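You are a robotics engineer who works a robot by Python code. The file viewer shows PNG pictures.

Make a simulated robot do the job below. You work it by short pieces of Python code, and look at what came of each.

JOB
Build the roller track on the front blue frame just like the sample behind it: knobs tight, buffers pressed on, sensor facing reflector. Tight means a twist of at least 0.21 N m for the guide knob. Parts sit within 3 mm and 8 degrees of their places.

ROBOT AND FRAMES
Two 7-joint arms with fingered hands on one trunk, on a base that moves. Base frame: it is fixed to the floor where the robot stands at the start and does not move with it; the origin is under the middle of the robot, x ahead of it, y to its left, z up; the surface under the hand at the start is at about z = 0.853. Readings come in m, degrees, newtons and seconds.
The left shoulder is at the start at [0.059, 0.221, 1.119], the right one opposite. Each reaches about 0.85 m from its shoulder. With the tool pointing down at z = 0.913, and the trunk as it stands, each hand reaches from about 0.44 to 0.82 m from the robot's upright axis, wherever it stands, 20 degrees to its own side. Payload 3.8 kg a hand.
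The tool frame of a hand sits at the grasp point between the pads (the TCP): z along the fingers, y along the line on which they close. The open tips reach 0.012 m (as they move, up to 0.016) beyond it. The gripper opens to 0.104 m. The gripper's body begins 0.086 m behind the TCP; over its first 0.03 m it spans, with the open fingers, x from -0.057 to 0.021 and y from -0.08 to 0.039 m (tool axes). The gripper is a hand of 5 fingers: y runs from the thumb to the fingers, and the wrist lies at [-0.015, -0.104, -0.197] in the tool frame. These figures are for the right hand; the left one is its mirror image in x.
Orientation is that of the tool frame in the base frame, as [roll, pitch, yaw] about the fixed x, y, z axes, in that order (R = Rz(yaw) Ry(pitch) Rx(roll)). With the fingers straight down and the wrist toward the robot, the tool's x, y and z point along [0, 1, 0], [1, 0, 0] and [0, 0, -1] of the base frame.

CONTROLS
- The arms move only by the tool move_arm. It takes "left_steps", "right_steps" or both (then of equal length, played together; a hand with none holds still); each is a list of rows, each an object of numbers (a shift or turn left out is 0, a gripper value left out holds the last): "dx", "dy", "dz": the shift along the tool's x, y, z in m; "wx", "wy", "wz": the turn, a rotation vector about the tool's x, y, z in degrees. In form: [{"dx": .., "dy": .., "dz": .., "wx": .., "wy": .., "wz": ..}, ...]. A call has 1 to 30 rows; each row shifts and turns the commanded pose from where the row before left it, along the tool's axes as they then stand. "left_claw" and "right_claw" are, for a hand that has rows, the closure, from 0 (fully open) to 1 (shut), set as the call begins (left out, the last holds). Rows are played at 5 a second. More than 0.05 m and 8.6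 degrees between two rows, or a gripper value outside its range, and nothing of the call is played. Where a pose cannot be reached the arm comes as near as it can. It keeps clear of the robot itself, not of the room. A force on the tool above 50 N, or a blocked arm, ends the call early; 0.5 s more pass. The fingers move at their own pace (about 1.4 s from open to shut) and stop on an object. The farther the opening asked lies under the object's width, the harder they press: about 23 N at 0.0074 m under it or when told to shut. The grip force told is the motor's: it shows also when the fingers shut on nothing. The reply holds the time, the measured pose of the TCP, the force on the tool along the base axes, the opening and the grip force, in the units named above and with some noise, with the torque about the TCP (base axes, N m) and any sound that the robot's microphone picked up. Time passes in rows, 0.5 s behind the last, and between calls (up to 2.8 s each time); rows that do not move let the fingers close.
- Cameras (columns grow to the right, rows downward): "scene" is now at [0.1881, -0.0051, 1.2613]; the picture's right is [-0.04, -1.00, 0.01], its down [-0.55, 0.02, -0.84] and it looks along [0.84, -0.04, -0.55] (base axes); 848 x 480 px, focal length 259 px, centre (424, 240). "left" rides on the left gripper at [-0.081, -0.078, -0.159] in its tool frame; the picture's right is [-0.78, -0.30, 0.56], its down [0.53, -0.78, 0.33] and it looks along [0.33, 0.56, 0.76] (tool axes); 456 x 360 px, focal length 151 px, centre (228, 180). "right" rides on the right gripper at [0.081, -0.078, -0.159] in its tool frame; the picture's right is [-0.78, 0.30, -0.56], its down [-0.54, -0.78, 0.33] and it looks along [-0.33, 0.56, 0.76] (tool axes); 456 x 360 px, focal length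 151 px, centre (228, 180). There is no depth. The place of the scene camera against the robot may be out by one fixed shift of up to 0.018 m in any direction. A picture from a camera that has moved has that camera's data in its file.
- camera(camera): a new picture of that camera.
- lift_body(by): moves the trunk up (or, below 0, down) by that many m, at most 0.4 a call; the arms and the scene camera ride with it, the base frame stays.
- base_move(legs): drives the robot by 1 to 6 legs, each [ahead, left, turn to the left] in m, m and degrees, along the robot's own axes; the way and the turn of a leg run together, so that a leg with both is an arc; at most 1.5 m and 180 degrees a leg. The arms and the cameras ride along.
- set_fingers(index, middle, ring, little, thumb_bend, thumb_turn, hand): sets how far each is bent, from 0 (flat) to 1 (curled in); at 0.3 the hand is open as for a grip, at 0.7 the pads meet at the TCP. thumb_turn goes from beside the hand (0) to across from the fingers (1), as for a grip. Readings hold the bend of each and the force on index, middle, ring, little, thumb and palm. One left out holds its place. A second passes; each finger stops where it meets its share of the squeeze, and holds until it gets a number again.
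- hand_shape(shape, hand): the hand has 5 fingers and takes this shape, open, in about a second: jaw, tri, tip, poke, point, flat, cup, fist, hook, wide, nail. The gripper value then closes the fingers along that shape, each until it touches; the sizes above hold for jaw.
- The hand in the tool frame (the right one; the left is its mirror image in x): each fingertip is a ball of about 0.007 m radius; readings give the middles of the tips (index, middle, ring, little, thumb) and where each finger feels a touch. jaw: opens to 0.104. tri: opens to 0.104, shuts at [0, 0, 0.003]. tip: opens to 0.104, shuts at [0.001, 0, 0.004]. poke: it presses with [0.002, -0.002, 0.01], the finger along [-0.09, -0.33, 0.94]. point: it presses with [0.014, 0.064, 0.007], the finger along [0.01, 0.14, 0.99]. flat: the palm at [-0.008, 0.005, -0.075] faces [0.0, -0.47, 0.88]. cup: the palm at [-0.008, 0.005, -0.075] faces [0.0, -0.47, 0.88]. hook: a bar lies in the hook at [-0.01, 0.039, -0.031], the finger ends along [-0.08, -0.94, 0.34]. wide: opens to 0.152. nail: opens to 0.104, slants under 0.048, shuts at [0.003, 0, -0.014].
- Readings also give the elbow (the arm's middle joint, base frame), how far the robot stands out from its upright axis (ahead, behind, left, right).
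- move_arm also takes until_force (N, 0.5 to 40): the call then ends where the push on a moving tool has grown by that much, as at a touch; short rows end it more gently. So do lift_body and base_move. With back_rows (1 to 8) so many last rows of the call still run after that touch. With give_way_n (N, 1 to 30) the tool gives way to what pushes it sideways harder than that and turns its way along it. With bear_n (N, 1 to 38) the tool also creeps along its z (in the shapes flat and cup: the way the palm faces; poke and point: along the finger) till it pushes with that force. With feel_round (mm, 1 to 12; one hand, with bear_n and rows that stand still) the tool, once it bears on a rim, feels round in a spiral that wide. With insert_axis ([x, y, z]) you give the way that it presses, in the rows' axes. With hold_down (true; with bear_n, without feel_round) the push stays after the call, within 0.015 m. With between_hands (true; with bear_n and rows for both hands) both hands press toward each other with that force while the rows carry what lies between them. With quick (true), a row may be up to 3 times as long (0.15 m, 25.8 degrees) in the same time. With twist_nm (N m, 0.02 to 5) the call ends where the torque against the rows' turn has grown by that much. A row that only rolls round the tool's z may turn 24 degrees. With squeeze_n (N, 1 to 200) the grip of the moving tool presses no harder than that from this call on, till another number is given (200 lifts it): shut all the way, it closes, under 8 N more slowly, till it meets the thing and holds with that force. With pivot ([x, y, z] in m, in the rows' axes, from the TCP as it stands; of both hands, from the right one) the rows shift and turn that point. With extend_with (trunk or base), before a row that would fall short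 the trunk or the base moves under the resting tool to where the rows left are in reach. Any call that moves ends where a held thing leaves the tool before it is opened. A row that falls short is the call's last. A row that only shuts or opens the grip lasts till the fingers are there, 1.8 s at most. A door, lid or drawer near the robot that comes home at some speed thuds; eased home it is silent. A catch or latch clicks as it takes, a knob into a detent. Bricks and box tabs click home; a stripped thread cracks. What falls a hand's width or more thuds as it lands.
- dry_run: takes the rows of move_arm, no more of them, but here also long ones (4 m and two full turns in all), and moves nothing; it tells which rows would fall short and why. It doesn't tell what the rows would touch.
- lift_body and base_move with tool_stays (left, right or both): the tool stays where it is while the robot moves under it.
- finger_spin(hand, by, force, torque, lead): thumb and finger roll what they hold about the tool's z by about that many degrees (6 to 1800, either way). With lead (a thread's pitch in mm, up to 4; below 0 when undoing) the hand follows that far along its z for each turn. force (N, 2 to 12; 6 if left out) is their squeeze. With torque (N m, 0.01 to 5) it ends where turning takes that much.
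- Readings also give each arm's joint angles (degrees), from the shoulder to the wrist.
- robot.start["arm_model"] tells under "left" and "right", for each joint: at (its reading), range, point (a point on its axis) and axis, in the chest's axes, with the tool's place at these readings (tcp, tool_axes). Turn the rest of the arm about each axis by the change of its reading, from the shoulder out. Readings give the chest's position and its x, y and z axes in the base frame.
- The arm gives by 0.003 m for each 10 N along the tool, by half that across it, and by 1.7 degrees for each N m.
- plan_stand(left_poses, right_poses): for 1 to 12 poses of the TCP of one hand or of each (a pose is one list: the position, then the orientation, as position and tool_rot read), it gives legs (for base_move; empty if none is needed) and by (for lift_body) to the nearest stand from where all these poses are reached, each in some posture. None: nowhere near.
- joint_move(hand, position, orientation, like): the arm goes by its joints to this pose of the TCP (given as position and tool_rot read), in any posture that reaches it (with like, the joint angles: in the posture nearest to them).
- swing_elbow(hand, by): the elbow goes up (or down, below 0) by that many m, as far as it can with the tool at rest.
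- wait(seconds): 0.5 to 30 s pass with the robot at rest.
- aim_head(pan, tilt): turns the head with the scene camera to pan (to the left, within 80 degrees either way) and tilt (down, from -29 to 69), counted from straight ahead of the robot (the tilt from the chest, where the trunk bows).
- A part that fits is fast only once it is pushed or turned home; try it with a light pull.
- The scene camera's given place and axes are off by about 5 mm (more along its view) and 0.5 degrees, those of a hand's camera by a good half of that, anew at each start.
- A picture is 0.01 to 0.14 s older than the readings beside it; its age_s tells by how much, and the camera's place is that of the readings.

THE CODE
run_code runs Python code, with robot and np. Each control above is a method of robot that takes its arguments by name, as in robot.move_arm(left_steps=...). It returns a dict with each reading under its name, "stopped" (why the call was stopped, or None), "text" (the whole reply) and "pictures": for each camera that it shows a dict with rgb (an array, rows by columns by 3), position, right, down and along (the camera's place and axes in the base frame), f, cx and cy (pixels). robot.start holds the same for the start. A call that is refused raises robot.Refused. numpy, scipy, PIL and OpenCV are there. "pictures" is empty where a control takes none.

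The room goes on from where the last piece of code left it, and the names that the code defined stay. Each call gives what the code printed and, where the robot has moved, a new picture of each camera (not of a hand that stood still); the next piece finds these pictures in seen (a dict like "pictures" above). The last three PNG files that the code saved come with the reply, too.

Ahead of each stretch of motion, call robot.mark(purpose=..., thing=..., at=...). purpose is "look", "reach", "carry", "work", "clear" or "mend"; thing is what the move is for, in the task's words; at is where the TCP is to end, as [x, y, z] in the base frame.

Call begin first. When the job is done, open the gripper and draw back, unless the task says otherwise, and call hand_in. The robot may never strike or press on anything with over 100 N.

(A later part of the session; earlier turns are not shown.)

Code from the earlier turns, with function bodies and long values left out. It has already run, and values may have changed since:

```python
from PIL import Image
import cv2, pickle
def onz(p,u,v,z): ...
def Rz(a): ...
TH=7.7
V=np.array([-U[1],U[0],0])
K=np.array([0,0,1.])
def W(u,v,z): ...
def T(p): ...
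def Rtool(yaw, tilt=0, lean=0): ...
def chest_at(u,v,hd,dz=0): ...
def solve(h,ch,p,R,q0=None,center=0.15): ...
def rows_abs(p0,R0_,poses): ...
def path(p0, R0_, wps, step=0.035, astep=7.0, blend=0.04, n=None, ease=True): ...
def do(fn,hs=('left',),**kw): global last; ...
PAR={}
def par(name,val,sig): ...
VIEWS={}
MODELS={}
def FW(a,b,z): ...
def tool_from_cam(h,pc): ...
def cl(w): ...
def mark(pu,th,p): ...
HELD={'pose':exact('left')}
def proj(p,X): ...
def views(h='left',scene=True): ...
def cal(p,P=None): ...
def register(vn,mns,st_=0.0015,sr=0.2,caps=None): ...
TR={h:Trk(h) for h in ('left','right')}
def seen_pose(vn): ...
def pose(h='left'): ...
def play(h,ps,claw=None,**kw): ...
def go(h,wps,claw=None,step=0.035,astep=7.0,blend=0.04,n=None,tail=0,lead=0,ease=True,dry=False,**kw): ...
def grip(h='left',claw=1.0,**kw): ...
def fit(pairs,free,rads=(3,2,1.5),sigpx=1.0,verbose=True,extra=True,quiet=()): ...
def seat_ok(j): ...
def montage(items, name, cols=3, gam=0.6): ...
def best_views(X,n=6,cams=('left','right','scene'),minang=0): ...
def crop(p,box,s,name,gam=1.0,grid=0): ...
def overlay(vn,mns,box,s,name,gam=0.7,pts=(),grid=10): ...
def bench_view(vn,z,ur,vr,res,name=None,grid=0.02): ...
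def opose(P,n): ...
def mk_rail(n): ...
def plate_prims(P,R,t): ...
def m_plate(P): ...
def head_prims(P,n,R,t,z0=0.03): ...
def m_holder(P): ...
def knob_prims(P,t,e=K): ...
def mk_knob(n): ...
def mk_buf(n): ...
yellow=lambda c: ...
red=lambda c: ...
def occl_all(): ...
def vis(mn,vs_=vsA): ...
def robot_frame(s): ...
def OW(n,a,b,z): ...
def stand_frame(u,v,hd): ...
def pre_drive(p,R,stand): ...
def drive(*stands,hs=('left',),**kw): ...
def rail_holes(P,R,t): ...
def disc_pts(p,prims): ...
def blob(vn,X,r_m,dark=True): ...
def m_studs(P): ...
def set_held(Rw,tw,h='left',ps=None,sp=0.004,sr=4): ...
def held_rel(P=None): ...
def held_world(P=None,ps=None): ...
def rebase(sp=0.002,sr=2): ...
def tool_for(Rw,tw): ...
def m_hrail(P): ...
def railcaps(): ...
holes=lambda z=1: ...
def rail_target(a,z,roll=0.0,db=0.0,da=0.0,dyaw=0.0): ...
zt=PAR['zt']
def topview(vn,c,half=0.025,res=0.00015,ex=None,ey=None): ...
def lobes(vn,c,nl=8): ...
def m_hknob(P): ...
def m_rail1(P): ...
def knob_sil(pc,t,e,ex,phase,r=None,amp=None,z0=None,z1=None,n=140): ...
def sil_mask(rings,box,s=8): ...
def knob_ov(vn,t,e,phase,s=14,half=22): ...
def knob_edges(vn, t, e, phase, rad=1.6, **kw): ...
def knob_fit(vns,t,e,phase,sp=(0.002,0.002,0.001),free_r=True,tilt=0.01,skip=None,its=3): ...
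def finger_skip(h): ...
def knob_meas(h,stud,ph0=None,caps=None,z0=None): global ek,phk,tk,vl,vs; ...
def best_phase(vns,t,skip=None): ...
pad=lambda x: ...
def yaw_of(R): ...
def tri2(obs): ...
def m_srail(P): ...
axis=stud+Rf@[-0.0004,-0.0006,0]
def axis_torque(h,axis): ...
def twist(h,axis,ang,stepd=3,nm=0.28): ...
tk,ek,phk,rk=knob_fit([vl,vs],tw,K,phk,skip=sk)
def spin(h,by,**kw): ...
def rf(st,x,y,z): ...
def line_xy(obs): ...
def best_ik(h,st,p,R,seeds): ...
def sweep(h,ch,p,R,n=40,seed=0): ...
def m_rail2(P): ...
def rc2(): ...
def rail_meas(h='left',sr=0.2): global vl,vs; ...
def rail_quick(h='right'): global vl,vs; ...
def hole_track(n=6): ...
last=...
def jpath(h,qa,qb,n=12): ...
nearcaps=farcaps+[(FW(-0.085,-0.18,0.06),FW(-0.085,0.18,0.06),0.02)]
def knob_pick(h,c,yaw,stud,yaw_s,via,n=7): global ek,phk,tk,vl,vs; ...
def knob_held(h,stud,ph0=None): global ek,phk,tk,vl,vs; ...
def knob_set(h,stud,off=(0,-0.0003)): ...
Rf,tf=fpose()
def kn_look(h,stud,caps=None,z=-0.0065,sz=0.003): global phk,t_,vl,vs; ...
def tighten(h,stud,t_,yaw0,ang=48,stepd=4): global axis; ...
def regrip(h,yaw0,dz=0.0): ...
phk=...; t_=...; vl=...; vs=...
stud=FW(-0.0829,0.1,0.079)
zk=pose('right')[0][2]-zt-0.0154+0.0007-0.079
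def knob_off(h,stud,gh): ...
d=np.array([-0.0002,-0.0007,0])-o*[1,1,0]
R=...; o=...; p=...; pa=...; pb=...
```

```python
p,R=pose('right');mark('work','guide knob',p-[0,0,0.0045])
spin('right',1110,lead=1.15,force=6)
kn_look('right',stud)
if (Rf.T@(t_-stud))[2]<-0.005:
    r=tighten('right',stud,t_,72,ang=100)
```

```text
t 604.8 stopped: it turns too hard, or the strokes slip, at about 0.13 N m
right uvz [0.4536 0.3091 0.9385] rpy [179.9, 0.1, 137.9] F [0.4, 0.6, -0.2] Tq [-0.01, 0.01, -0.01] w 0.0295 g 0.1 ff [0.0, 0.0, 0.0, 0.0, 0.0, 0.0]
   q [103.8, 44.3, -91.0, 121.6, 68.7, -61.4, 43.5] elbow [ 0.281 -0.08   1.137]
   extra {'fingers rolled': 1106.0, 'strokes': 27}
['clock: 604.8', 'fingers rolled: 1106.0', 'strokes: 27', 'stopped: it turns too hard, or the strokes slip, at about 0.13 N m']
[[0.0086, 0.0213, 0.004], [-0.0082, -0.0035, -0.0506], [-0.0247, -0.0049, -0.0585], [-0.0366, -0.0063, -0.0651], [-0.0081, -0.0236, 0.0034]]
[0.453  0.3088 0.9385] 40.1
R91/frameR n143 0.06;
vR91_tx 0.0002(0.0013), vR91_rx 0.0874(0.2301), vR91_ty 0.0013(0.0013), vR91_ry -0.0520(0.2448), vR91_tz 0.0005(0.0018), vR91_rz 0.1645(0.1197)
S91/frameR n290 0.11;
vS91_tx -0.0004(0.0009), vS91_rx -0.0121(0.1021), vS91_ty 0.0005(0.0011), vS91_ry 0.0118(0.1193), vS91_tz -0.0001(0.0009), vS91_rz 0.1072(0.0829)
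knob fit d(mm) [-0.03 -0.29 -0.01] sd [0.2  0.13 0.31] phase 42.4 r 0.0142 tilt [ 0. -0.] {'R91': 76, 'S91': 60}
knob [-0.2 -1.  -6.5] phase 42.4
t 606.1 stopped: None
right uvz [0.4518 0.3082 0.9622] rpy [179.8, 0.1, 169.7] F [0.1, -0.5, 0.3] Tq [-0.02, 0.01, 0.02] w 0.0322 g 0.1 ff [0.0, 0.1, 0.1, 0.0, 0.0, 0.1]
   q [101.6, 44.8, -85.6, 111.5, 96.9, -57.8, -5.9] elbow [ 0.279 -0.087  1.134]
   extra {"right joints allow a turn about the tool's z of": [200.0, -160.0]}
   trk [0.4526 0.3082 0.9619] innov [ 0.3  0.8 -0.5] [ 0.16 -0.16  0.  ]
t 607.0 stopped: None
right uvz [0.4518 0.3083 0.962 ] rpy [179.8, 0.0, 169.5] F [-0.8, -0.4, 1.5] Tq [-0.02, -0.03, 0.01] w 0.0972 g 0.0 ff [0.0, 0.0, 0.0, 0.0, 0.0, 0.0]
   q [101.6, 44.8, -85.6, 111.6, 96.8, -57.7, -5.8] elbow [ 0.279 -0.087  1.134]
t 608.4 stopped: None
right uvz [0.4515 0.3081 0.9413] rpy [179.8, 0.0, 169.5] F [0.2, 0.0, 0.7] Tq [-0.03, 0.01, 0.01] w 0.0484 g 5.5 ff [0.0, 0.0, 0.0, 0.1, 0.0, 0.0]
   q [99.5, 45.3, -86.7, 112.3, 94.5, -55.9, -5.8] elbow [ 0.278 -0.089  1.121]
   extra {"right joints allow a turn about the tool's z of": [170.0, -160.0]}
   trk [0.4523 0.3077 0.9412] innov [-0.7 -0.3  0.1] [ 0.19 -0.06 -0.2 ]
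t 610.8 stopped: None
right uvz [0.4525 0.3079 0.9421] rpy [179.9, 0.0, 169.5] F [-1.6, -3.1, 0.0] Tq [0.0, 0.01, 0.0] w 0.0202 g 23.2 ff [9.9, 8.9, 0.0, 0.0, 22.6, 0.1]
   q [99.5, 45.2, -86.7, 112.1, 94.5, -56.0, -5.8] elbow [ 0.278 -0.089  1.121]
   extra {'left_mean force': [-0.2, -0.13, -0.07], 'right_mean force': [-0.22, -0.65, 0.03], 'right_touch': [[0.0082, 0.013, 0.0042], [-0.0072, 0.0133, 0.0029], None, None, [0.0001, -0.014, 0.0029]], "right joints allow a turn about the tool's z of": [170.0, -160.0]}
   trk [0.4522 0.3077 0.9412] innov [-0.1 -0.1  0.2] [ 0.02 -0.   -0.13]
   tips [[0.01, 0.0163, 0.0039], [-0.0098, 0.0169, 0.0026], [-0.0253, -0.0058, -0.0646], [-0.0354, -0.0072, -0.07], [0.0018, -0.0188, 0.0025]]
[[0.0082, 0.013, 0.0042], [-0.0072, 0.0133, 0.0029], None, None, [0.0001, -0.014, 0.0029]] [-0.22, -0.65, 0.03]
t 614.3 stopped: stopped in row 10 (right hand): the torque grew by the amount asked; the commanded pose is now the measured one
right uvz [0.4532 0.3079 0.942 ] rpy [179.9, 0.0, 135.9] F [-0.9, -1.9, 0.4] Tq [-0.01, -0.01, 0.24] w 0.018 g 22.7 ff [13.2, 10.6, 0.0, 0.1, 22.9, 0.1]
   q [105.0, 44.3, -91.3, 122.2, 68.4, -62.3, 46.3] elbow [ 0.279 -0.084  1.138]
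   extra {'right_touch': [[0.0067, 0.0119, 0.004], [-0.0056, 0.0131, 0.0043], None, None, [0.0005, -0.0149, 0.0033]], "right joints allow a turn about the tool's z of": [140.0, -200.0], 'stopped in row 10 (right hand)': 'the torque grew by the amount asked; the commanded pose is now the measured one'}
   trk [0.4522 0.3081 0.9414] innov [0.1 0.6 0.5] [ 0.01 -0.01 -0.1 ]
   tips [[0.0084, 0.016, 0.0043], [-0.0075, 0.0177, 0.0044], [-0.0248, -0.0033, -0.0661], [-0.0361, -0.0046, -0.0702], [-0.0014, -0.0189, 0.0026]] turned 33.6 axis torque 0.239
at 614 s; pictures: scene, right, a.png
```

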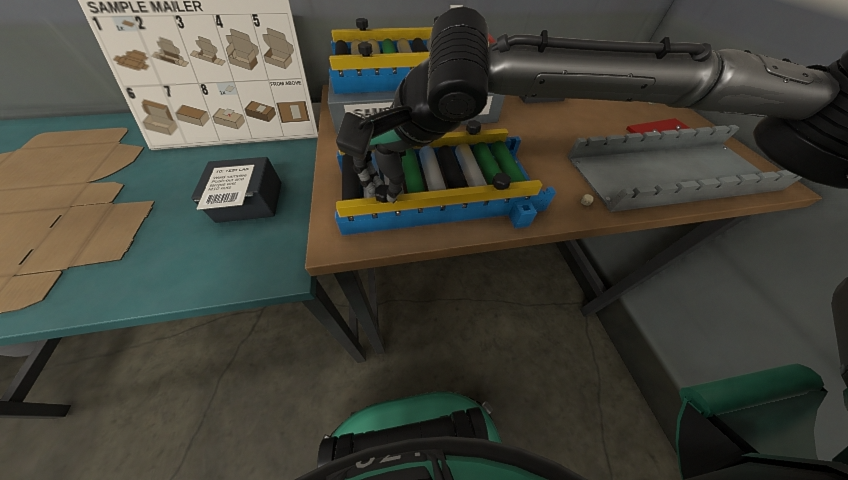

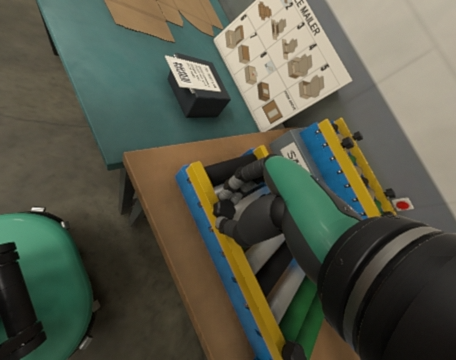

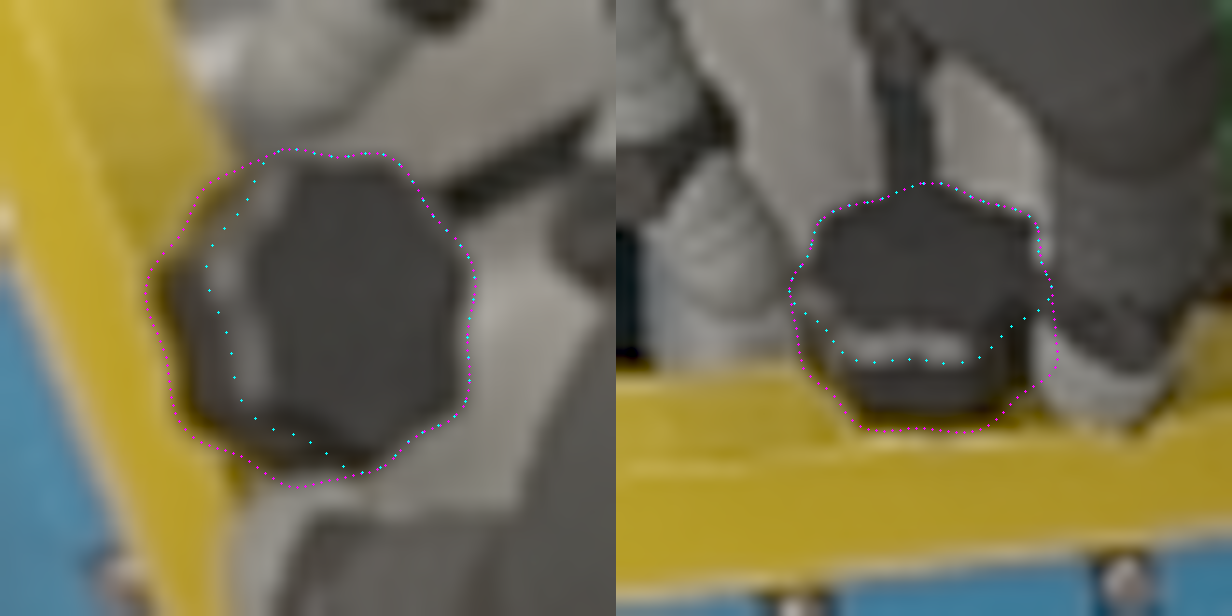

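```python
r=twist('right',axis,5,stepd=2.5,nm=0.12)
print({k:round(float(PAR[k]),4) for k in PAR if k.startswith(('b_','b1','b2','p_'))})
```

```text
t 615.1 stopped: None
right uvz [0.4532 0.3078 0.9421] rpy [179.9, -0.2, 131.3] F [-1.8, -0.5, 0.3] Tq [0.0, -0.01, 0.32] w 0.018 g 23.3 ff [14.1, 10.7, 0.0, 0.0, 22.9, 0.0]
   q [105.1, 43.5, -91.3, 122.9, 66.0, -64.9, 52.3] elbow [ 0.282 -0.079  1.136]
   extra {'right_touch': [[0.0072, 0.0129, 0.0039], [-0.0069, 0.0135, 0.0034], None, None, [-0.0001, -0.015, 0.0028]], "right joints allow a turn about the tool's z of": [160.0, -200.0]}
   trk [0.4524 0.3079 0.9416] innov [ 0.3 -0.8  0.4] [0.17 0.1  0.44]
   tips [[0.0084, 0.016, 0.0043], [-0.0075, 0.0177, 0.0044], [-0.0248, -0.0033, -0.0661], [-0.0361, -0.0046, -0.0702], [-0.0014, -0.0189, 0.0026]] turned 4.6 axis torque 0.32
{'p_u': 0.6771, 'p_v': -0.4419, 'p_yaw': 6.771, 'p_l': 0.0819, 'p_w': 0.0297, 'p_t': 0.0078, 'p_pb': 0.04, 'p_pa': -0.0154, 'p_ph': 0.0083, 'p_pr': 0.0044, 'b_r': 0.0096, 'b_h': 0.0123, 'b1_u': 0.4577, 'b1_v': -0.0984, 'b2_u': 0.8176, 'b2_v': -0.5288}
at 615 s; pictures: scene, right
```

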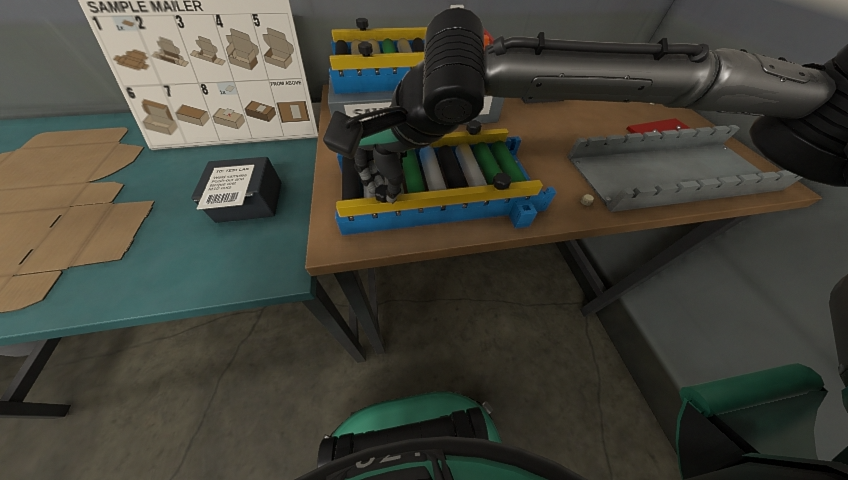

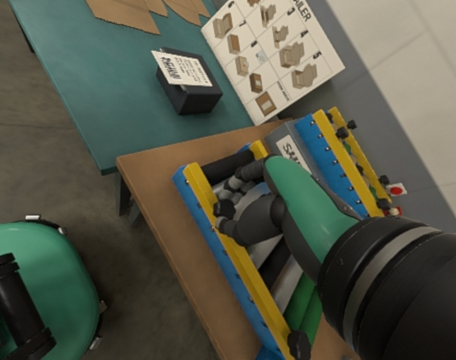

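```python
p,R=pose('right')
Rk=Rtool(10);ck=W(PAR['b1_u'],PAR['b1_v'],zt+0.05)
wps=[(p+[0,0,0.04],R),(W(0.46,-0.03,p[2]+0.035),Rtool(14)),(ck+[0,0,0.02],Rk),(ck,Rk)]
ps=[(p,R)]*2+path(p,R,wps,step=0.045,astep=7.5,blend=0.03)
t=robot.dry_run(right_steps=rows_abs(p,R,ps+[(ck-[0,0,0.038],Rk)]))['text'];print(len(ps),t)
if 'every row' in t:
    mark('reach','buffer',W(PAR['b1_u'],PAR['b1_v'],zt+0.012))
    play('right',ps,cl(0.04))
    vl,vs=views('right');register(vs,['frameR'],caps=nearcaps);register(vl,['frameR'],caps=nearcaps,st_=0.002,sr=0.3)
    c=stud+Rf@[-0.0002,-0.0007,-0.0065]
    t1,_,ph1,_=knob_fit([vs],c,K,best_phase([vs],c),sp=(0.0002,0.0003,0.003));print('knob 4',(Rf.T@(t1-stud)*1000).round(1))
    fit([(vl,'b1'),(vs,'b1'),('R80','b1'),('S80','b1'),('R55','b2'),('S55','b2')],['b1_*','b_*'],rads=(3,2,1.5))
    print(T(seen_pose(vl)[0]-pose('right')[0])*1000)
    a=overlay(vl,['b1'],np.array([170,170,250,250]),9,None);b=overlay(vs,['b1'],np.array([550,150,630,230]),9,None)
    Image.fromarray(np.hstack([a,b])).save('a.png')
```

```text
15 every row is in reach
right fingertips at the last pose, as now bent (base frame): [[0.476, -0.022, 0.862], [0.483, -0.038, 0.862], [0.467, -0.061, 0.932], [0.47, -0.073, 0.936], [0.446, -0.042, 0.863]]
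t 619.6 stopped: None
right uvz [ 0.4539 -0.0956  0.9048] rpy [-179.9, -0.1, 107.4] F [-0.3, -0.3, 0.7] Tq [0.02, 0.04, 0.05] w 0.0384 g 0.1 ff [0.0, 0.0, 0.1, 0.0, 0.1, 0.0]
   q [99.3, 100.2, -91.3, 116.3, 84.3, -51.2, 8.2] elbow [ 0.033 -0.194  1.115]
   extra {"right joints allow a turn about the tool's z of": [160.0, -170.0]}
   trk [ 0.4548 -0.0975  0.9041] innov [-3.6  2.1  1.4] [ 0.08  0.12 -0.3 ]
S92/frameR n326 0.11;
vS92_tx -0.0003(0.0008), vS92_rx -0.0189(0.1000), vS92_ty 0.0006(0.0010), vS92_ry -0.0026(0.1141), vS92_tz -0.0003(0.0009), vS92_rz 0.0898(0.0768)
R92/frameR n417 0.17;
vR92_tx 0.0007(0.0005), vR92_rx -0.0529(0.1840), vR92_ty 0.0020(0.0008), vR92_ry 0.1226(0.1503), vR92_tz 0.0002(0.0006), vR92_rz 0.0273(0.0838)
knob fit d(mm) [-0.   -0.18 -0.2 ] sd [0.2  0.16 0.33] phase 14.1 r 0.0145 tilt [ 0. -0.] {'S92': 69}
knob 4 [-0.2 -0.9 -6.7]
R92/b1 n19 0.17; S92/b1 n30 0.21; R80/b1 n45 0.30; S80/b1 n30 0.20; R55/b2 n43 0.65; S55/b2 n28 0.31;
b_r 0.0094(0.0001), b_h 0.0126(0.0005), b1_u 0.4575(0.0002), b1_v -0.0988(0.0002)
[0.2961 2.3791 0.7295]
at 620 s; pictures: scene, right, a.png
```

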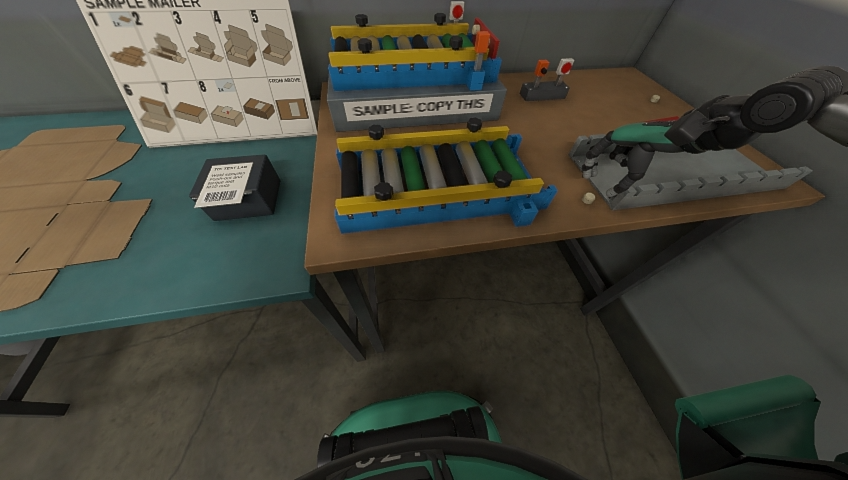

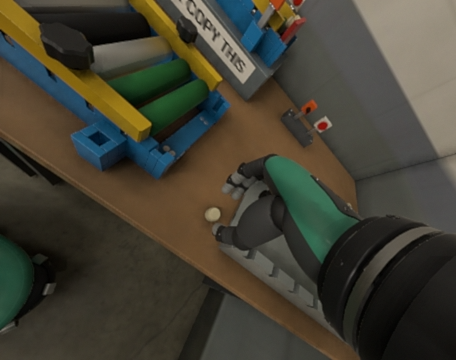

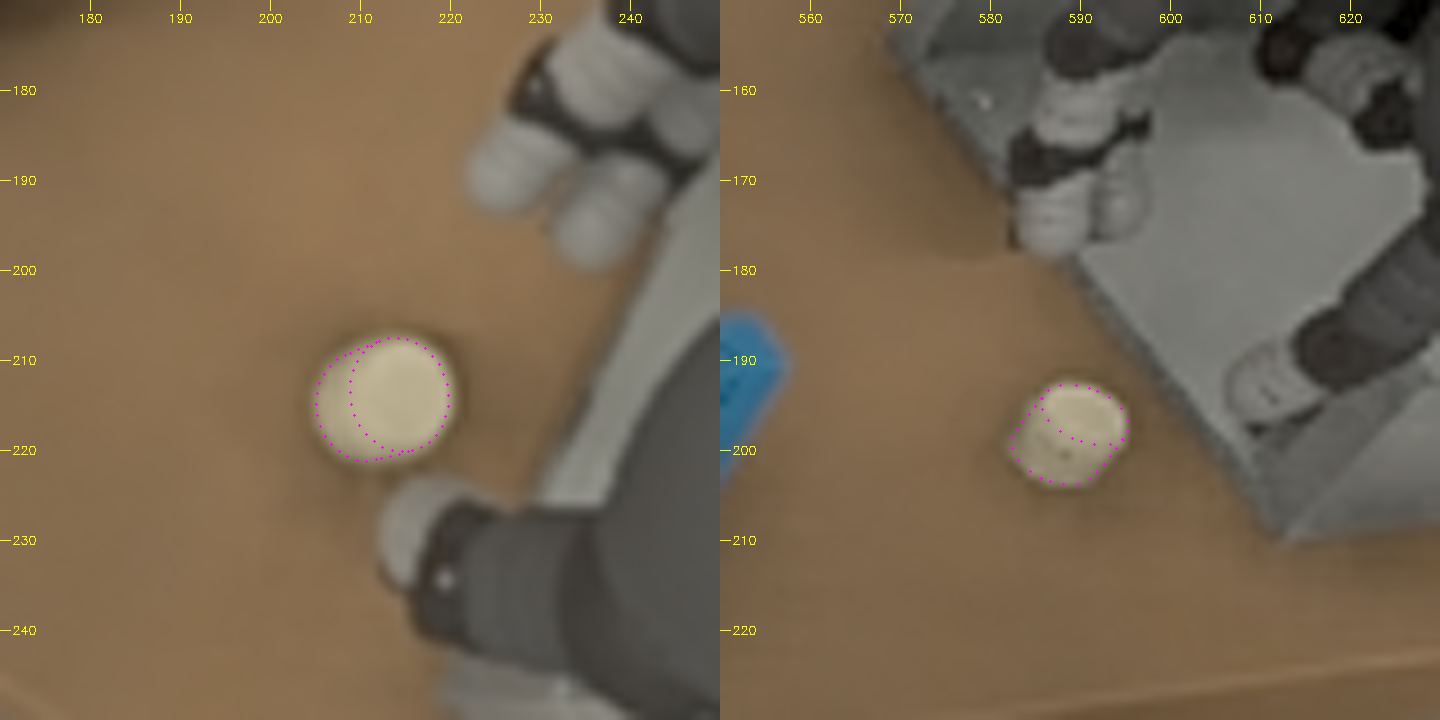

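```python
sp_,sR_=seen_pose(vl);TR['right'].C+=np.diag([0.001**2]*3+[0]*3);TR['right'].upd(sp_,sR_,0.001,0.3)
Rk=Rtool(10);pg=W(PAR['b1_u'],PAR['b1_v'],zt+0.0122)-Rk@[0,0.0008,0]
r=go('right',[(pg,Rk)],claw=cl(0.036),n=5,tail=1)
mark('work','buffer',pg)
grip('right',1.0,squeeze_n=16);print(last['right_touch'],last['right_mean force'])
vl,vs=views('right')
a=overlay(vl,['b1'],np.array([185,170,265,250]),9,None);b=overlay(vs,['b1'],np.array([550,150,630,230]),9,None)
Image.fromarray(np.hstack([a,b])).save('a.png')
```

```text
t 620.8 stopped: None
right uvz [ 0.457  -0.0998  0.8648] rpy [-179.9, -0.1, 107.4] F [-0.5, 0.5, -0.4] Tq [-0.01, 0.03, 0.02] w 0.0353 g 0.1 ff [0.0, 0.0, 0.0, 0.1, 0.0, 0.1]
   q [95.4, 99.0, -94.6, 114.7, 81.6, -44.6, 8.6] elbow [ 0.038 -0.194  1.112]
   extra {"right joints allow a turn about the tool's z of": [160.0, -170.0]}
   trk [ 0.4566 -0.0994  0.8652] innov [-0.1 -1.  -0.7] [ 0.08  0.12 -0.3 ]
t 622.5 stopped: None
right uvz [ 0.4555 -0.0992  0.867 ] rpy [180.0, -0.1, 107.4] F [-0.4, 0.5, 3.4] Tq [-0.02, 0.05, 0.02] w 0.0126 g 15.8 ff [7.2, 8.0, 0.1, 0.1, 15.1, 0.0]
   q [95.5, 99.1, -94.5, 114.8, 81.6, -44.7, 8.6] elbow [ 0.038 -0.194  1.112]
   extra {'left_mean force': [-0.18, 0.03, 0.09], 'right_mean force': [-0.27, 0.12, 0.64], 'right_touch': [[0.0064, 0.0061, 0.0038], [-0.0063, 0.0094, 0.0038], None, None, [-0.0007, -0.0101, 0.0052]], "right joints allow a turn about the tool's z of": [160.0, -170.0]}
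   trk [ 0.4562 -0.0994  0.8653] innov [-1.4  0.1  0.5] [ 0.1  -0.01 -0.21]
   tips [[0.009, 0.0102, 0.0046], [-0.0078, 0.0126, 0.0031], [-0.0233, -0.0073, -0.0605], [-0.0365, -0.0088, -0.0658], [0.0004, -0.0146, 0.0029]]
[[0.0064, 0.0061, 0.0038], [-0.0063, 0.0094, 0.0038], None, None, [-0.0007, -0.0101, 0.0052]] [-0.27, 0.12, 0.64]
at 623 s; pictures: scene, right, a.png
```

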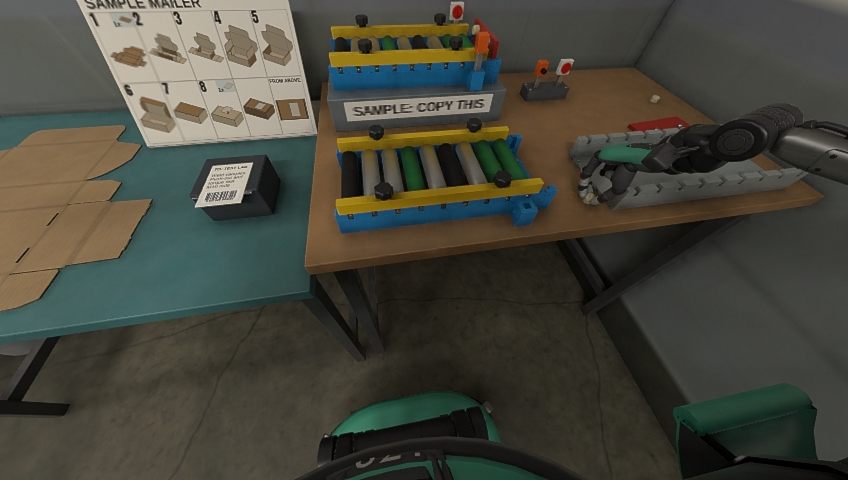

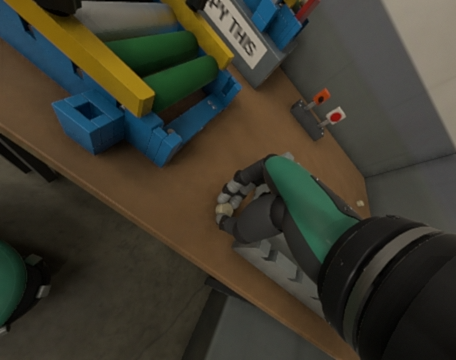

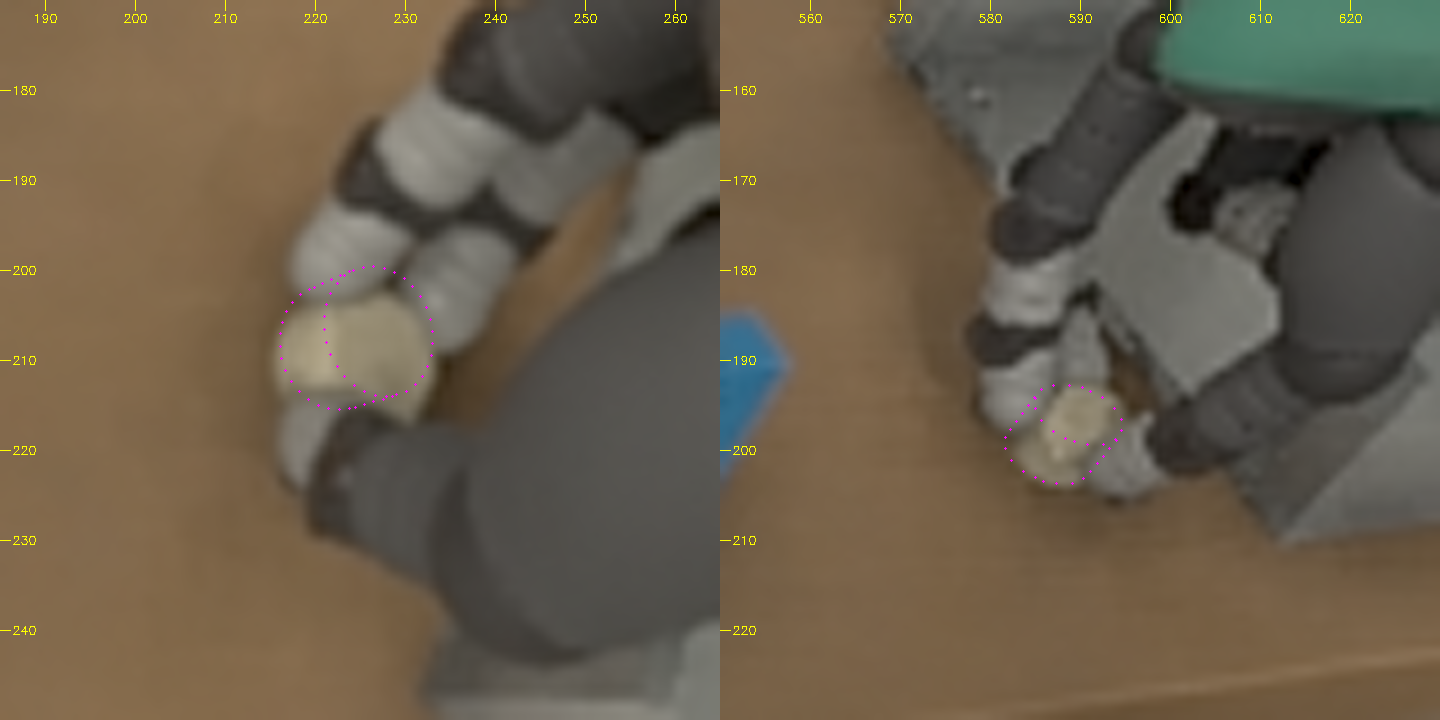

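```python
pin=[OW('p',PAR['p_pa'],s*PAR['p_pb'],PAR['p_t']) for s in (1,-1)];print([T(x).round(4) for x in pin])
Rho=Rtool(0,tilt=90)
print(T(Rho[:,2]).round(2),T(Rho[:,1]).round(2))
def chain(h,st,items,q):
    for nm,pp,RR in items:
        q,err,mar,pts=solve(h,chest_at(*st,0),pp,RR,q,center=0.05);print('   ',h[0],nm,q.round(0),round(err,3),round(mar),'elbow',T(pts[3]).round(2))
    return q
for st in [(0.17,0.04,0),(0.19,0.08,0)]:
    print(st)
    ho=W(st[0]+0.50,st[1]-0.05,1.06)
    chain('right',st,[('pin2',pin[1]+[0,0,0.012],Rtool(-55)),('b2',W(0.8176,-0.5288,zt+0.012),Rtool(-20)),('pin1',pin[0]+[0,0,0.012],Rtool(-55)),('plate',OW('p',0,-0.025,0.011),Rtool(6.8)),('mid',W(0.66,-0.25,1.02),Rtool(5,tilt=45)),('handover',ho,Rho),('refl',W(0.8845,-0.2308,zt+0.085),Rtool(0)),('farsock',FW(0.11,-0.15,0.095),Rtool(0)),('sens',W(0.8835,-0.161,zt+0.083),Rtool(-90)),('mid',W(0.6,-0.1,zt+0.14),Rtool(0)),('nearsock',FW(-0.11,-0.15,0.093),Rtool(90))],np.array(last['right_joint angles']))
    chain('left',st,[('mid',W(st[0]+0.45,st[1]+0.25,1.1),Rtool(-10)),('handover',ho+V*0.045+[0,0,0.02],Rtool(0)),('groove',FW(0.02,-0.198,0.077),Rtool(-90))],np.array(last['left_joint angles']))
```

```text
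[array([ 0.6571, -0.404 ,  0.8612]), array([ 0.6665, -0.4834,  0.8612])]
[ 1. -0. -0.] [ 0. -0.  1.]
(0.17, 0.04, 0)
    r pin2 [ 89.  87. -86. 103.  51. -73.  80.] 0.0 41 elbow [ 0.27 -0.47  1.11]
    r b2 [ 86.  60. -77.  50.  77. -50.  13.] 0.0 48 elbow [ 0.4  -0.42  1.09]
    r pin1 [ 82.  84. -79. 114.  48. -83.  90.] 0.0 30 elbow [ 0.29 -0.47  1.11]
    r plate [ 77.  91. -77.  93.  94. -43.  -7.] 0.0 51 elbow [ 0.25 -0.47  1.12]
    r mid [ 94. 105. -93. 144.  -1. -34.  89.] 0.005 0 elbow [ 0.18 -0.47  1.12]
    r handover [ 64.  41. -88. 127. -72. -87.  93.] 0.0 17 elbow [ 0.42 -0.35  0.98]
    r refl [ 92.  40. -73.  65.  64. -64.  26.] 0.0 51 elbow [ 0.47 -0.35  1.1 ]
    r farsock [101.  26. -87. 114.  56. -91.  87.] 0.0 24 elbow [ 0.51 -0.28  1.13]
    r sens [101. -10. -89.   2.  52. -97.  99.] 0.028 0 elbow [ 0.51 -0.1   1.13]
    r mid [114. -13. -70.   2.  65. -99.  12.] 0.272 0 elbow [ 0.5  -0.09  1.2 ]
    r nearsock [ 100.  -23.  -90.    2.  129. -107.  -65.] 0.302 0 elbow [ 0.49 -0.04  1.12]
    l mid [124.  77. -82. 124.  89. -84.  38.] 0.0 20 elbow [0.31 0.54 1.16]
    l handover [124.  26. -89. 105.  78. -88.  78.] 0.0 27 elbow [0.48 0.36 1.23]
    l groove [ 95.  41. -83. 118.  97. -59. -15.] 0.0 26 elbow [0.47 0.43 1.1 ]
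(0.19, 0.08, 0)
    r pin2 [ 88.  92. -86. 102.  53. -69.  75.] 0.0 42 elbow [ 0.27 -0.43  1.12]
    r b2 [ 86.  62. -77.  46.  82. -49.   4.] 0.0 44 elbow [ 0.41 -0.38  1.09]
    r pin1 [ 80.  90. -79. 114.  49. -77.  86.] 0.0 30 elbow [ 0.28 -0.43  1.12]
    r plate [ 76.  94. -77.  89. 103. -43. -18.] 0.0 53 elbow [ 0.26 -0.43  1.12]
    r mid [ 108.  116. -104.  144.    8.  -24.   76.] 0.002 0 elbow [ 0.15 -0.42  1.1 ]
    r handover [ 73.  41. -97. 127. -68. -93.  96.] 0.0 17 elbow [ 0.46 -0.31  1.01]
    r refl [ 96.  48. -82.  70.  71. -61.  25.] 0.0 54 elbow [ 0.47 -0.34  1.11]
    r farsock [105.  34. -90. 123.  58. -89.  89.] 0.0 21 elbow [ 0.51 -0.28  1.14]
    r sens [101.  -2. -89.  11.  53. -99. 100.] 0.002 9 elbow [ 0.54 -0.1   1.13]
    r mid [103.  73. -77. 143.  69. -86.  70.] 0.0 1 elbow [ 0.36 -0.41  1.13]
    r nearsock [ 87.  52. -72. 144.  94. -66.   0.] 0.026 0 elbow [ 0.45 -0.35  1.08]
    l mid [124.  77. -82. 124.  89. -84.  38.] 0.0 20 elbow [0.33 0.58 1.16]
    l handover [124.  26. -89. 105.  78. -88.  78.] 0.0 27 elbow [0.5  0.4  1.23]
    l groove [ 96.  34. -85. 118.  93. -57.  -7.] 0.0 26 elbow [0.51 0.44 1.11]
at 623 s; pictures: none, as the robot has not moved
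```

```python
B2=(0.18,0.06,0)
p,R=pose('right')
set_held(np.eye(3),p+R@[0.0005,-0.0008,0.0125],'right',sp=0.0015,sr=3)
Rp=Rtool(-50)
pH,RH=pre_drive(pin[0]+[0,0,0.085],Rp,B2)
wps=[(p+[0,0,0.075],R),(pH,RH)]
t=go('right',wps,step=0.03,astep=7,blend=0.03,dry=True)
if 'every row' in t:
    mark('carry','buffer',pin[0]+[0,0,0.0125])
    r=go('right',wps,step=0.03,astep=7,blend=0.03)
    if not r['stopped']:
        drive(B2,hs=('right',))
        do('aim_head',hs=(),pan=-32,tilt=42)
        vl,vs=views('right');HELD['pose']=pose('right')
        def m_hbuf(P):
            R,t=held_world(P);return [('cyl',t,t+R[:,2]*P['b_h'],P['b_r'])]
        MODELS['hbuf']=(m_hbuf,None)
        a=overlay(vl,['hbuf','plate'],np.array([160,150,280,270]),7,None);b=overlay(vs,['hbuf','plate'],np.array([440,130,560,250]),7,None)
        Image.fromarray(np.hstack([a,b])).save('a.png')
```

```text
14 every row is in reach
right fingertips at the last pose, as now bent (base frame): [[0.5, -0.08, 0.942], [0.491, -0.095, 0.943], [0.466, -0.093, 1.007], [0.457, -0.101, 1.012], [0.476, -0.069, 0.943]]
t 623.7 stopped: stopped in row 4 (right hand): the held thing left the tool; the commanded pose is now the measured one
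right uvz [ 0.4554 -0.0999  0.9041] rpy [180.0, 0.0, 107.4] F [0.3, 0.8, -0.1] Tq [0.02, 0.01, -0.01] w 0.0 g 8.0 ff [0.0, 0.1, 0.0, 0.0, 0.0, 0.1]
   q [96.7, 100.0, -89.2, 115.6, 84.8, -50.6, 7.6] elbow [ 0.033 -0.192  1.116]
   extra {"right joints allow a turn about the tool's z of": [160.0, -170.0], 'stopped in row 4 (right hand)': 'the held thing left the tool; the commanded pose is now the measured one'}
   trk [ 0.456  -0.0999  0.9034] innov [-0.5 -1.1 -1.6] [-0.01 -0.03 -0.18]
at 624 s; pictures: scene, right
```

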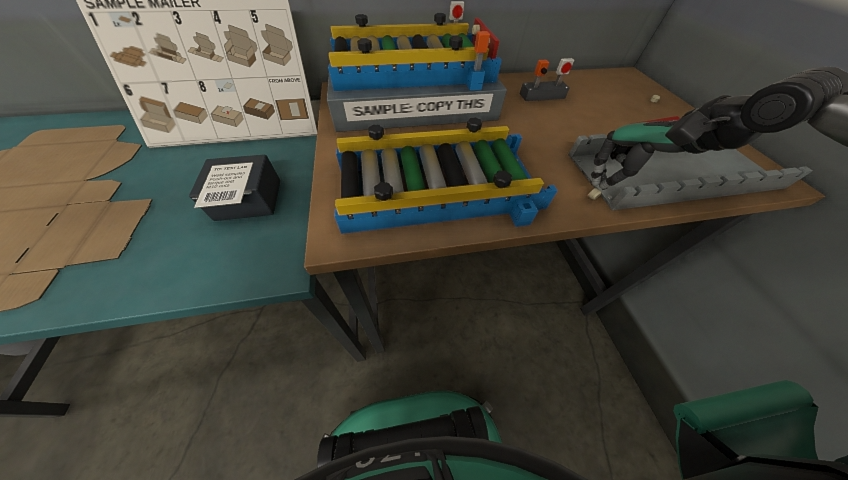

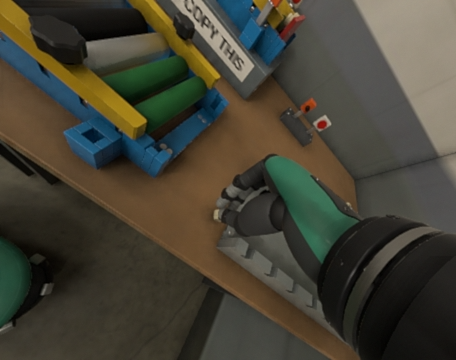

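```python
do('wait',hs=('right',),seconds=0.5);print(last['text'][-300:])
vl,vs=views('right');register(vs,['frameR'],caps=nearcaps);register(vl,['frameR'],caps=nearcaps,st_=0.002,sr=0.3)
a=overlay(vl,['b1'],np.array([170,170,250,250]),9,None);b=overlay(vs,['b1'],np.array([550,150,630,230]),9,None)
Image.fromarray(np.hstack([a,b])).save('a.png')
```

```text
t 624.5 stopped: None
right uvz [ 0.456  -0.0995  0.905 ] rpy [180.0, 0.0, 107.4] F [-0.7, -0.1, -0.2] Tq [0.02, 0.0, 0.0] w 0.0 g 15.6 ff [0.0, 0.1, 0.0, 0.1, 0.0, 0.0]
   q [96.8, 100.0, -89.2, 115.6, 84.9, -50.6, 7.6] elbow [ 0.033 -0.192  1.116]
   extra {'left_mean force': [-0.15, -0.12, -0.07], 'right_mean force': [0.02, 0.09, -0.06]}
155]
trunk travel left (down, up): [-0.196, 0.261]
robot x, y, heading: [-0.0492, 0.3159, 7.8]
stands out: [0.511, 0.37, 0.643, 0.572]
chest position: [-0.0293, 0.3213, 1.1224]
chest axes: [[0.9752, 0.1324, -0.1775], [-0.1345, 0.9909, -0.0001], [0.1758, 0.0239, 0.9841]]
head pan, tilt: [-10.0, 44.9]
S94/frameR n324 0.11;
vS94_tx -0.0004(0.0008), vS94_rx -0.0122(0.0995), vS94_ty 0.0005(0.0010), vS94_ry 0.0041(0.1136), vS94_tz -0.0002(0.0009), vS94_rz 0.0863(0.0763)
R94/frameR n459 0.19;
vR94_tx 0.0004(0.0005), vR94_rx -0.0363(0.1809), vR94_ty 0.0022(0.0008), vR94_ry 0.0120(0.1431), vR94_tz 0.0020(0.0006), vR94_rz 0.0508(0.0792)
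at 625 s; pictures: scene, a.png
```

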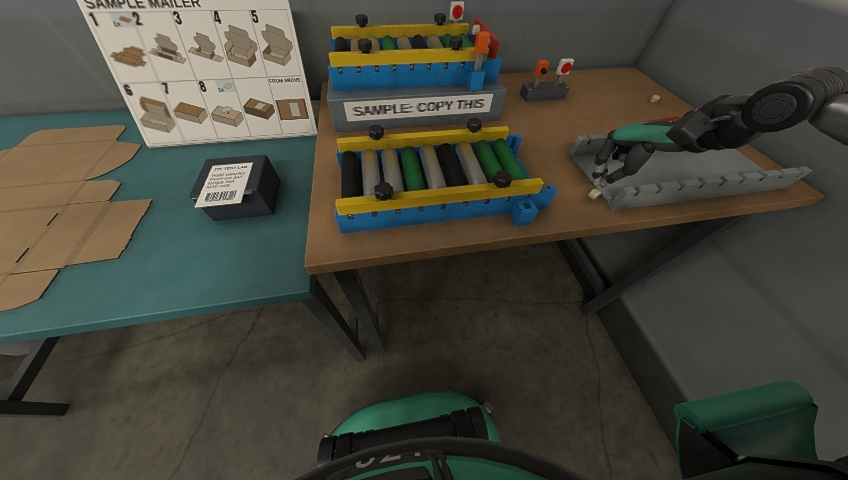

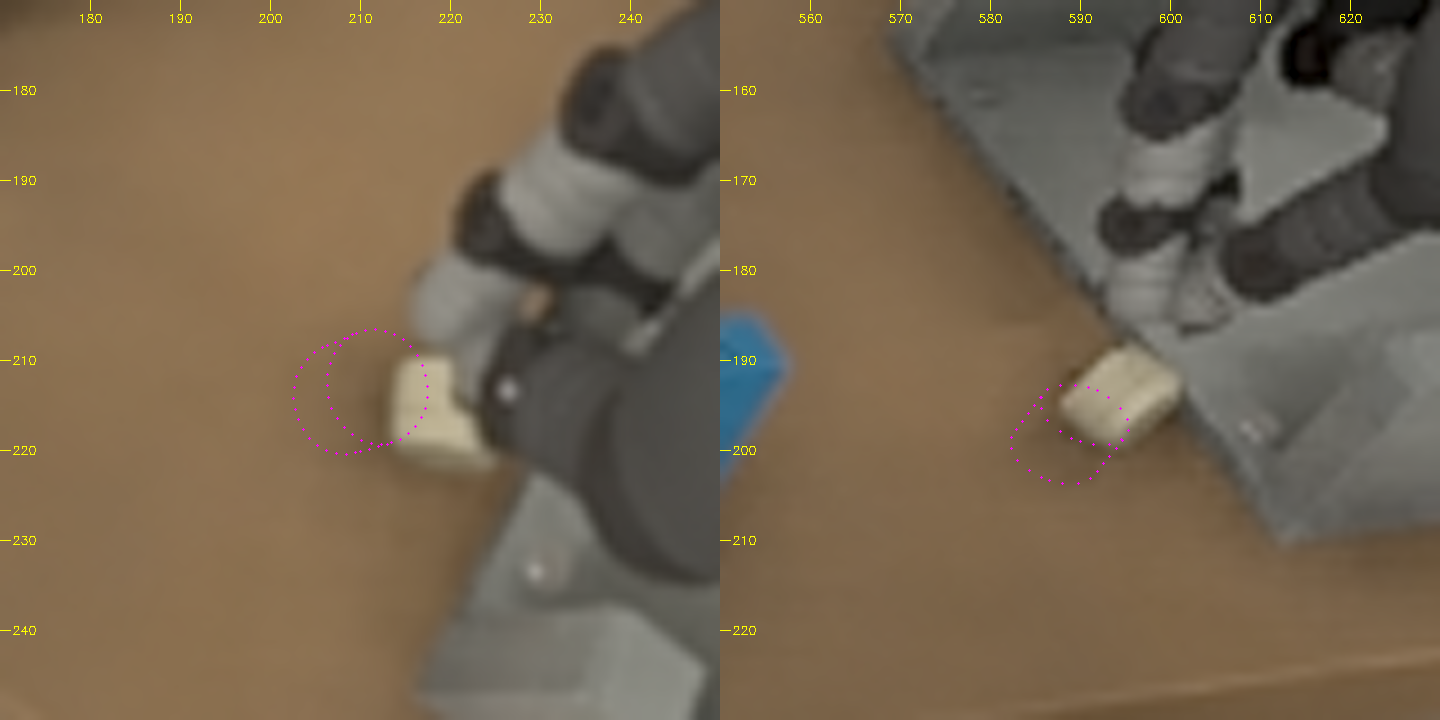

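```python
def m_lying(P):
    c=W(P['l_u'],P['l_v'],P['zt']+P['l_z']);e=Rz(TH+P['l_yaw'])[:,0]
    return [('cyl',c-e*P['b_h']/2,c+e*P['b_h']/2,P['b_r'])]
MODELS['ly']=(m_lying,None)
X=tri2([(cal(VIEWS[vl]),218.5,216),(cal(VIEWS[vs]),594.5,194)]);print(T(X)-[0,0,zt])
ims=[]
for yaw in (-30,):
    par('l_u',T(onz(cal(VIEWS[vs]),594.5,194,zt+0.0094))[0],0.002);par('l_v',T(onz(cal(VIEWS[vs]),594.5,194,zt+0.0094))[1],0.002);par('l_z',0.0094,0.0003);par('l_yaw',yaw,25)
    for vn in (vl,vs): VIEWS[vn]['mask'][:]=0
    fit([(vl,'ly'),(vs,'ly')],['l_*'],rads=(2.5,2,1.5,1.5))
def big(vn,box,s=24,gam=1.0):
    return crop(cal(VIEWS[vn]),np.array(box),s,None,gam)
a=np.hstack([big(vl,[205,202,233,230]),big(vs,[580,180,608,208])])
b=np.hstack([overlay(vl,['ly'],np.array([205,202,233,230]),24,None),overlay(vs,['ly'],np.array([580,180,608,208]),24,None)])
Image.fromarray(np.vstack([a,b])).save('a.png')
```

```text
[ 0.4608 -0.1099  0.013 ]
R94/ly n27 0.29; S94/ly n23 0.45;
l_u 0.4641(0.0006), l_v -0.1140(0.0005), l_z 0.0094(0.0003), l_yaw -52.8823(4.9652)
at 625 s; pictures: a.png
```

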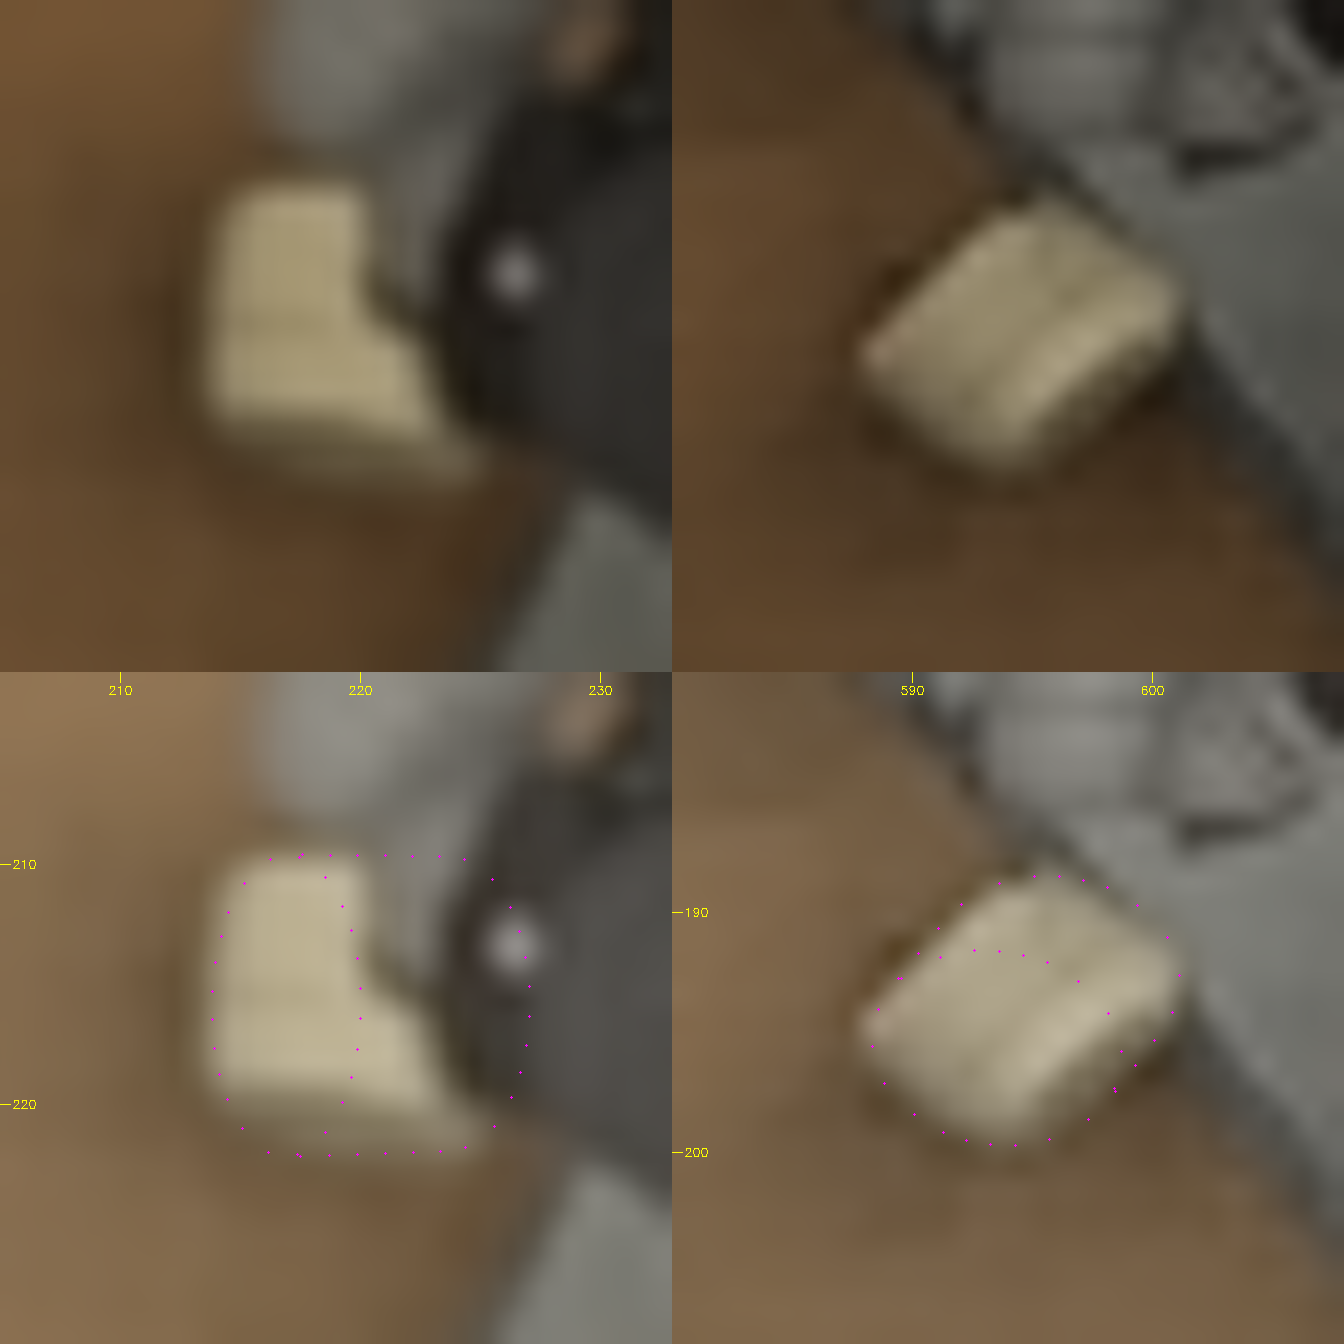

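```python
par('l_u',0.463,0.002);par('l_v',-0.112,0.002);par('l_z',0.0094,0.0005);par('l_yaw',37,12)
fit([(vl,'ly'),(vs,'ly')],['l_*'],rads=(2.5,2,1.5,1.5))
b=np.hstack([overlay(vl,['ly'],np.array([205,202,233,230]),24,None),overlay(vs,['ly'],np.array([580,180,608,208]),24,None)])
Image.fromarray(b).save('a.png')
# curled fingers in earlier scene views, rectified on planes of the tool frame
def tool_plane(vn,p,R,x,res=0.0004):
    pc=cal(VIEWS[vn]);ys=np.arange(-0.08,0.08,res);zs=np.arange(-0.11,0.02,res);Y,Z=np.meshgrid(ys,zs)
    X=p+np.stack([np.full_like(Y,x),Y,Z],-1)@R.T;uv=proj(pc,X.reshape(-1,3)).reshape(Y.shape+(2,)).astype(np.float32)
    im=cv2.remap(VIEWS[vn]['rgb'],uv[...,0]-0.5,uv[...,1]-0.5,cv2.INTER_CUBIC);im=(255*(im/255)**0.55).astype(np.uint8)
    for z in np.arange(-0.10,0.011,0.01):
        r_=int((z+0.11)/res);cv2.line(im,(0,r_),(12,r_),(255,255,0));cv2.putText(im,'%d'%round(z*1000),(14,r_+4),0,0.35,(255,255,0))
        im[r_,::8]=(255,255,0)
    for y in np.arange(-0.06,0.07,0.02):
        c_=int((y+0.08)/res);cv2.putText(im,'%d'%round(y*1000),(c_-8,12),0,0.35,(255,255,0));im[::8,c_]=(255,255,0)
    return cv2.resize(im,None,fx=1.5,fy=1.5)
ims=[]
for vn,hv,h,x in (('S56','R56','right',-0.03),('S86','R86','right',-0.03),('S80','R80','right',-0.009)):
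    p_,R_=tool_from_cam(h,VIEWS[hv]);ims.append(tool_plane(vn,p_,R_,x))
Image.fromarray(np.hstack(ims)).save('b.png')
print([T(OW('k',a,b,0)).round(3) for a,b in ((-0.0756,0.2146),(-0.09,0.2146))] if False else '')
overlay(vs,['rackN'] if 'rackN' in MODELS else [],np.array([560,130,680,230]),10,'c.png')
```

```text
R94/ly n34 0.48; S94/ly n28 0.33;
l_u 0.4639(0.0006), l_v -0.1132(0.0005), l_z 0.0095(0.0005), l_yaw 33.0514(3.2809)
at 625 s; pictures: a.png, b.png, c.png
```

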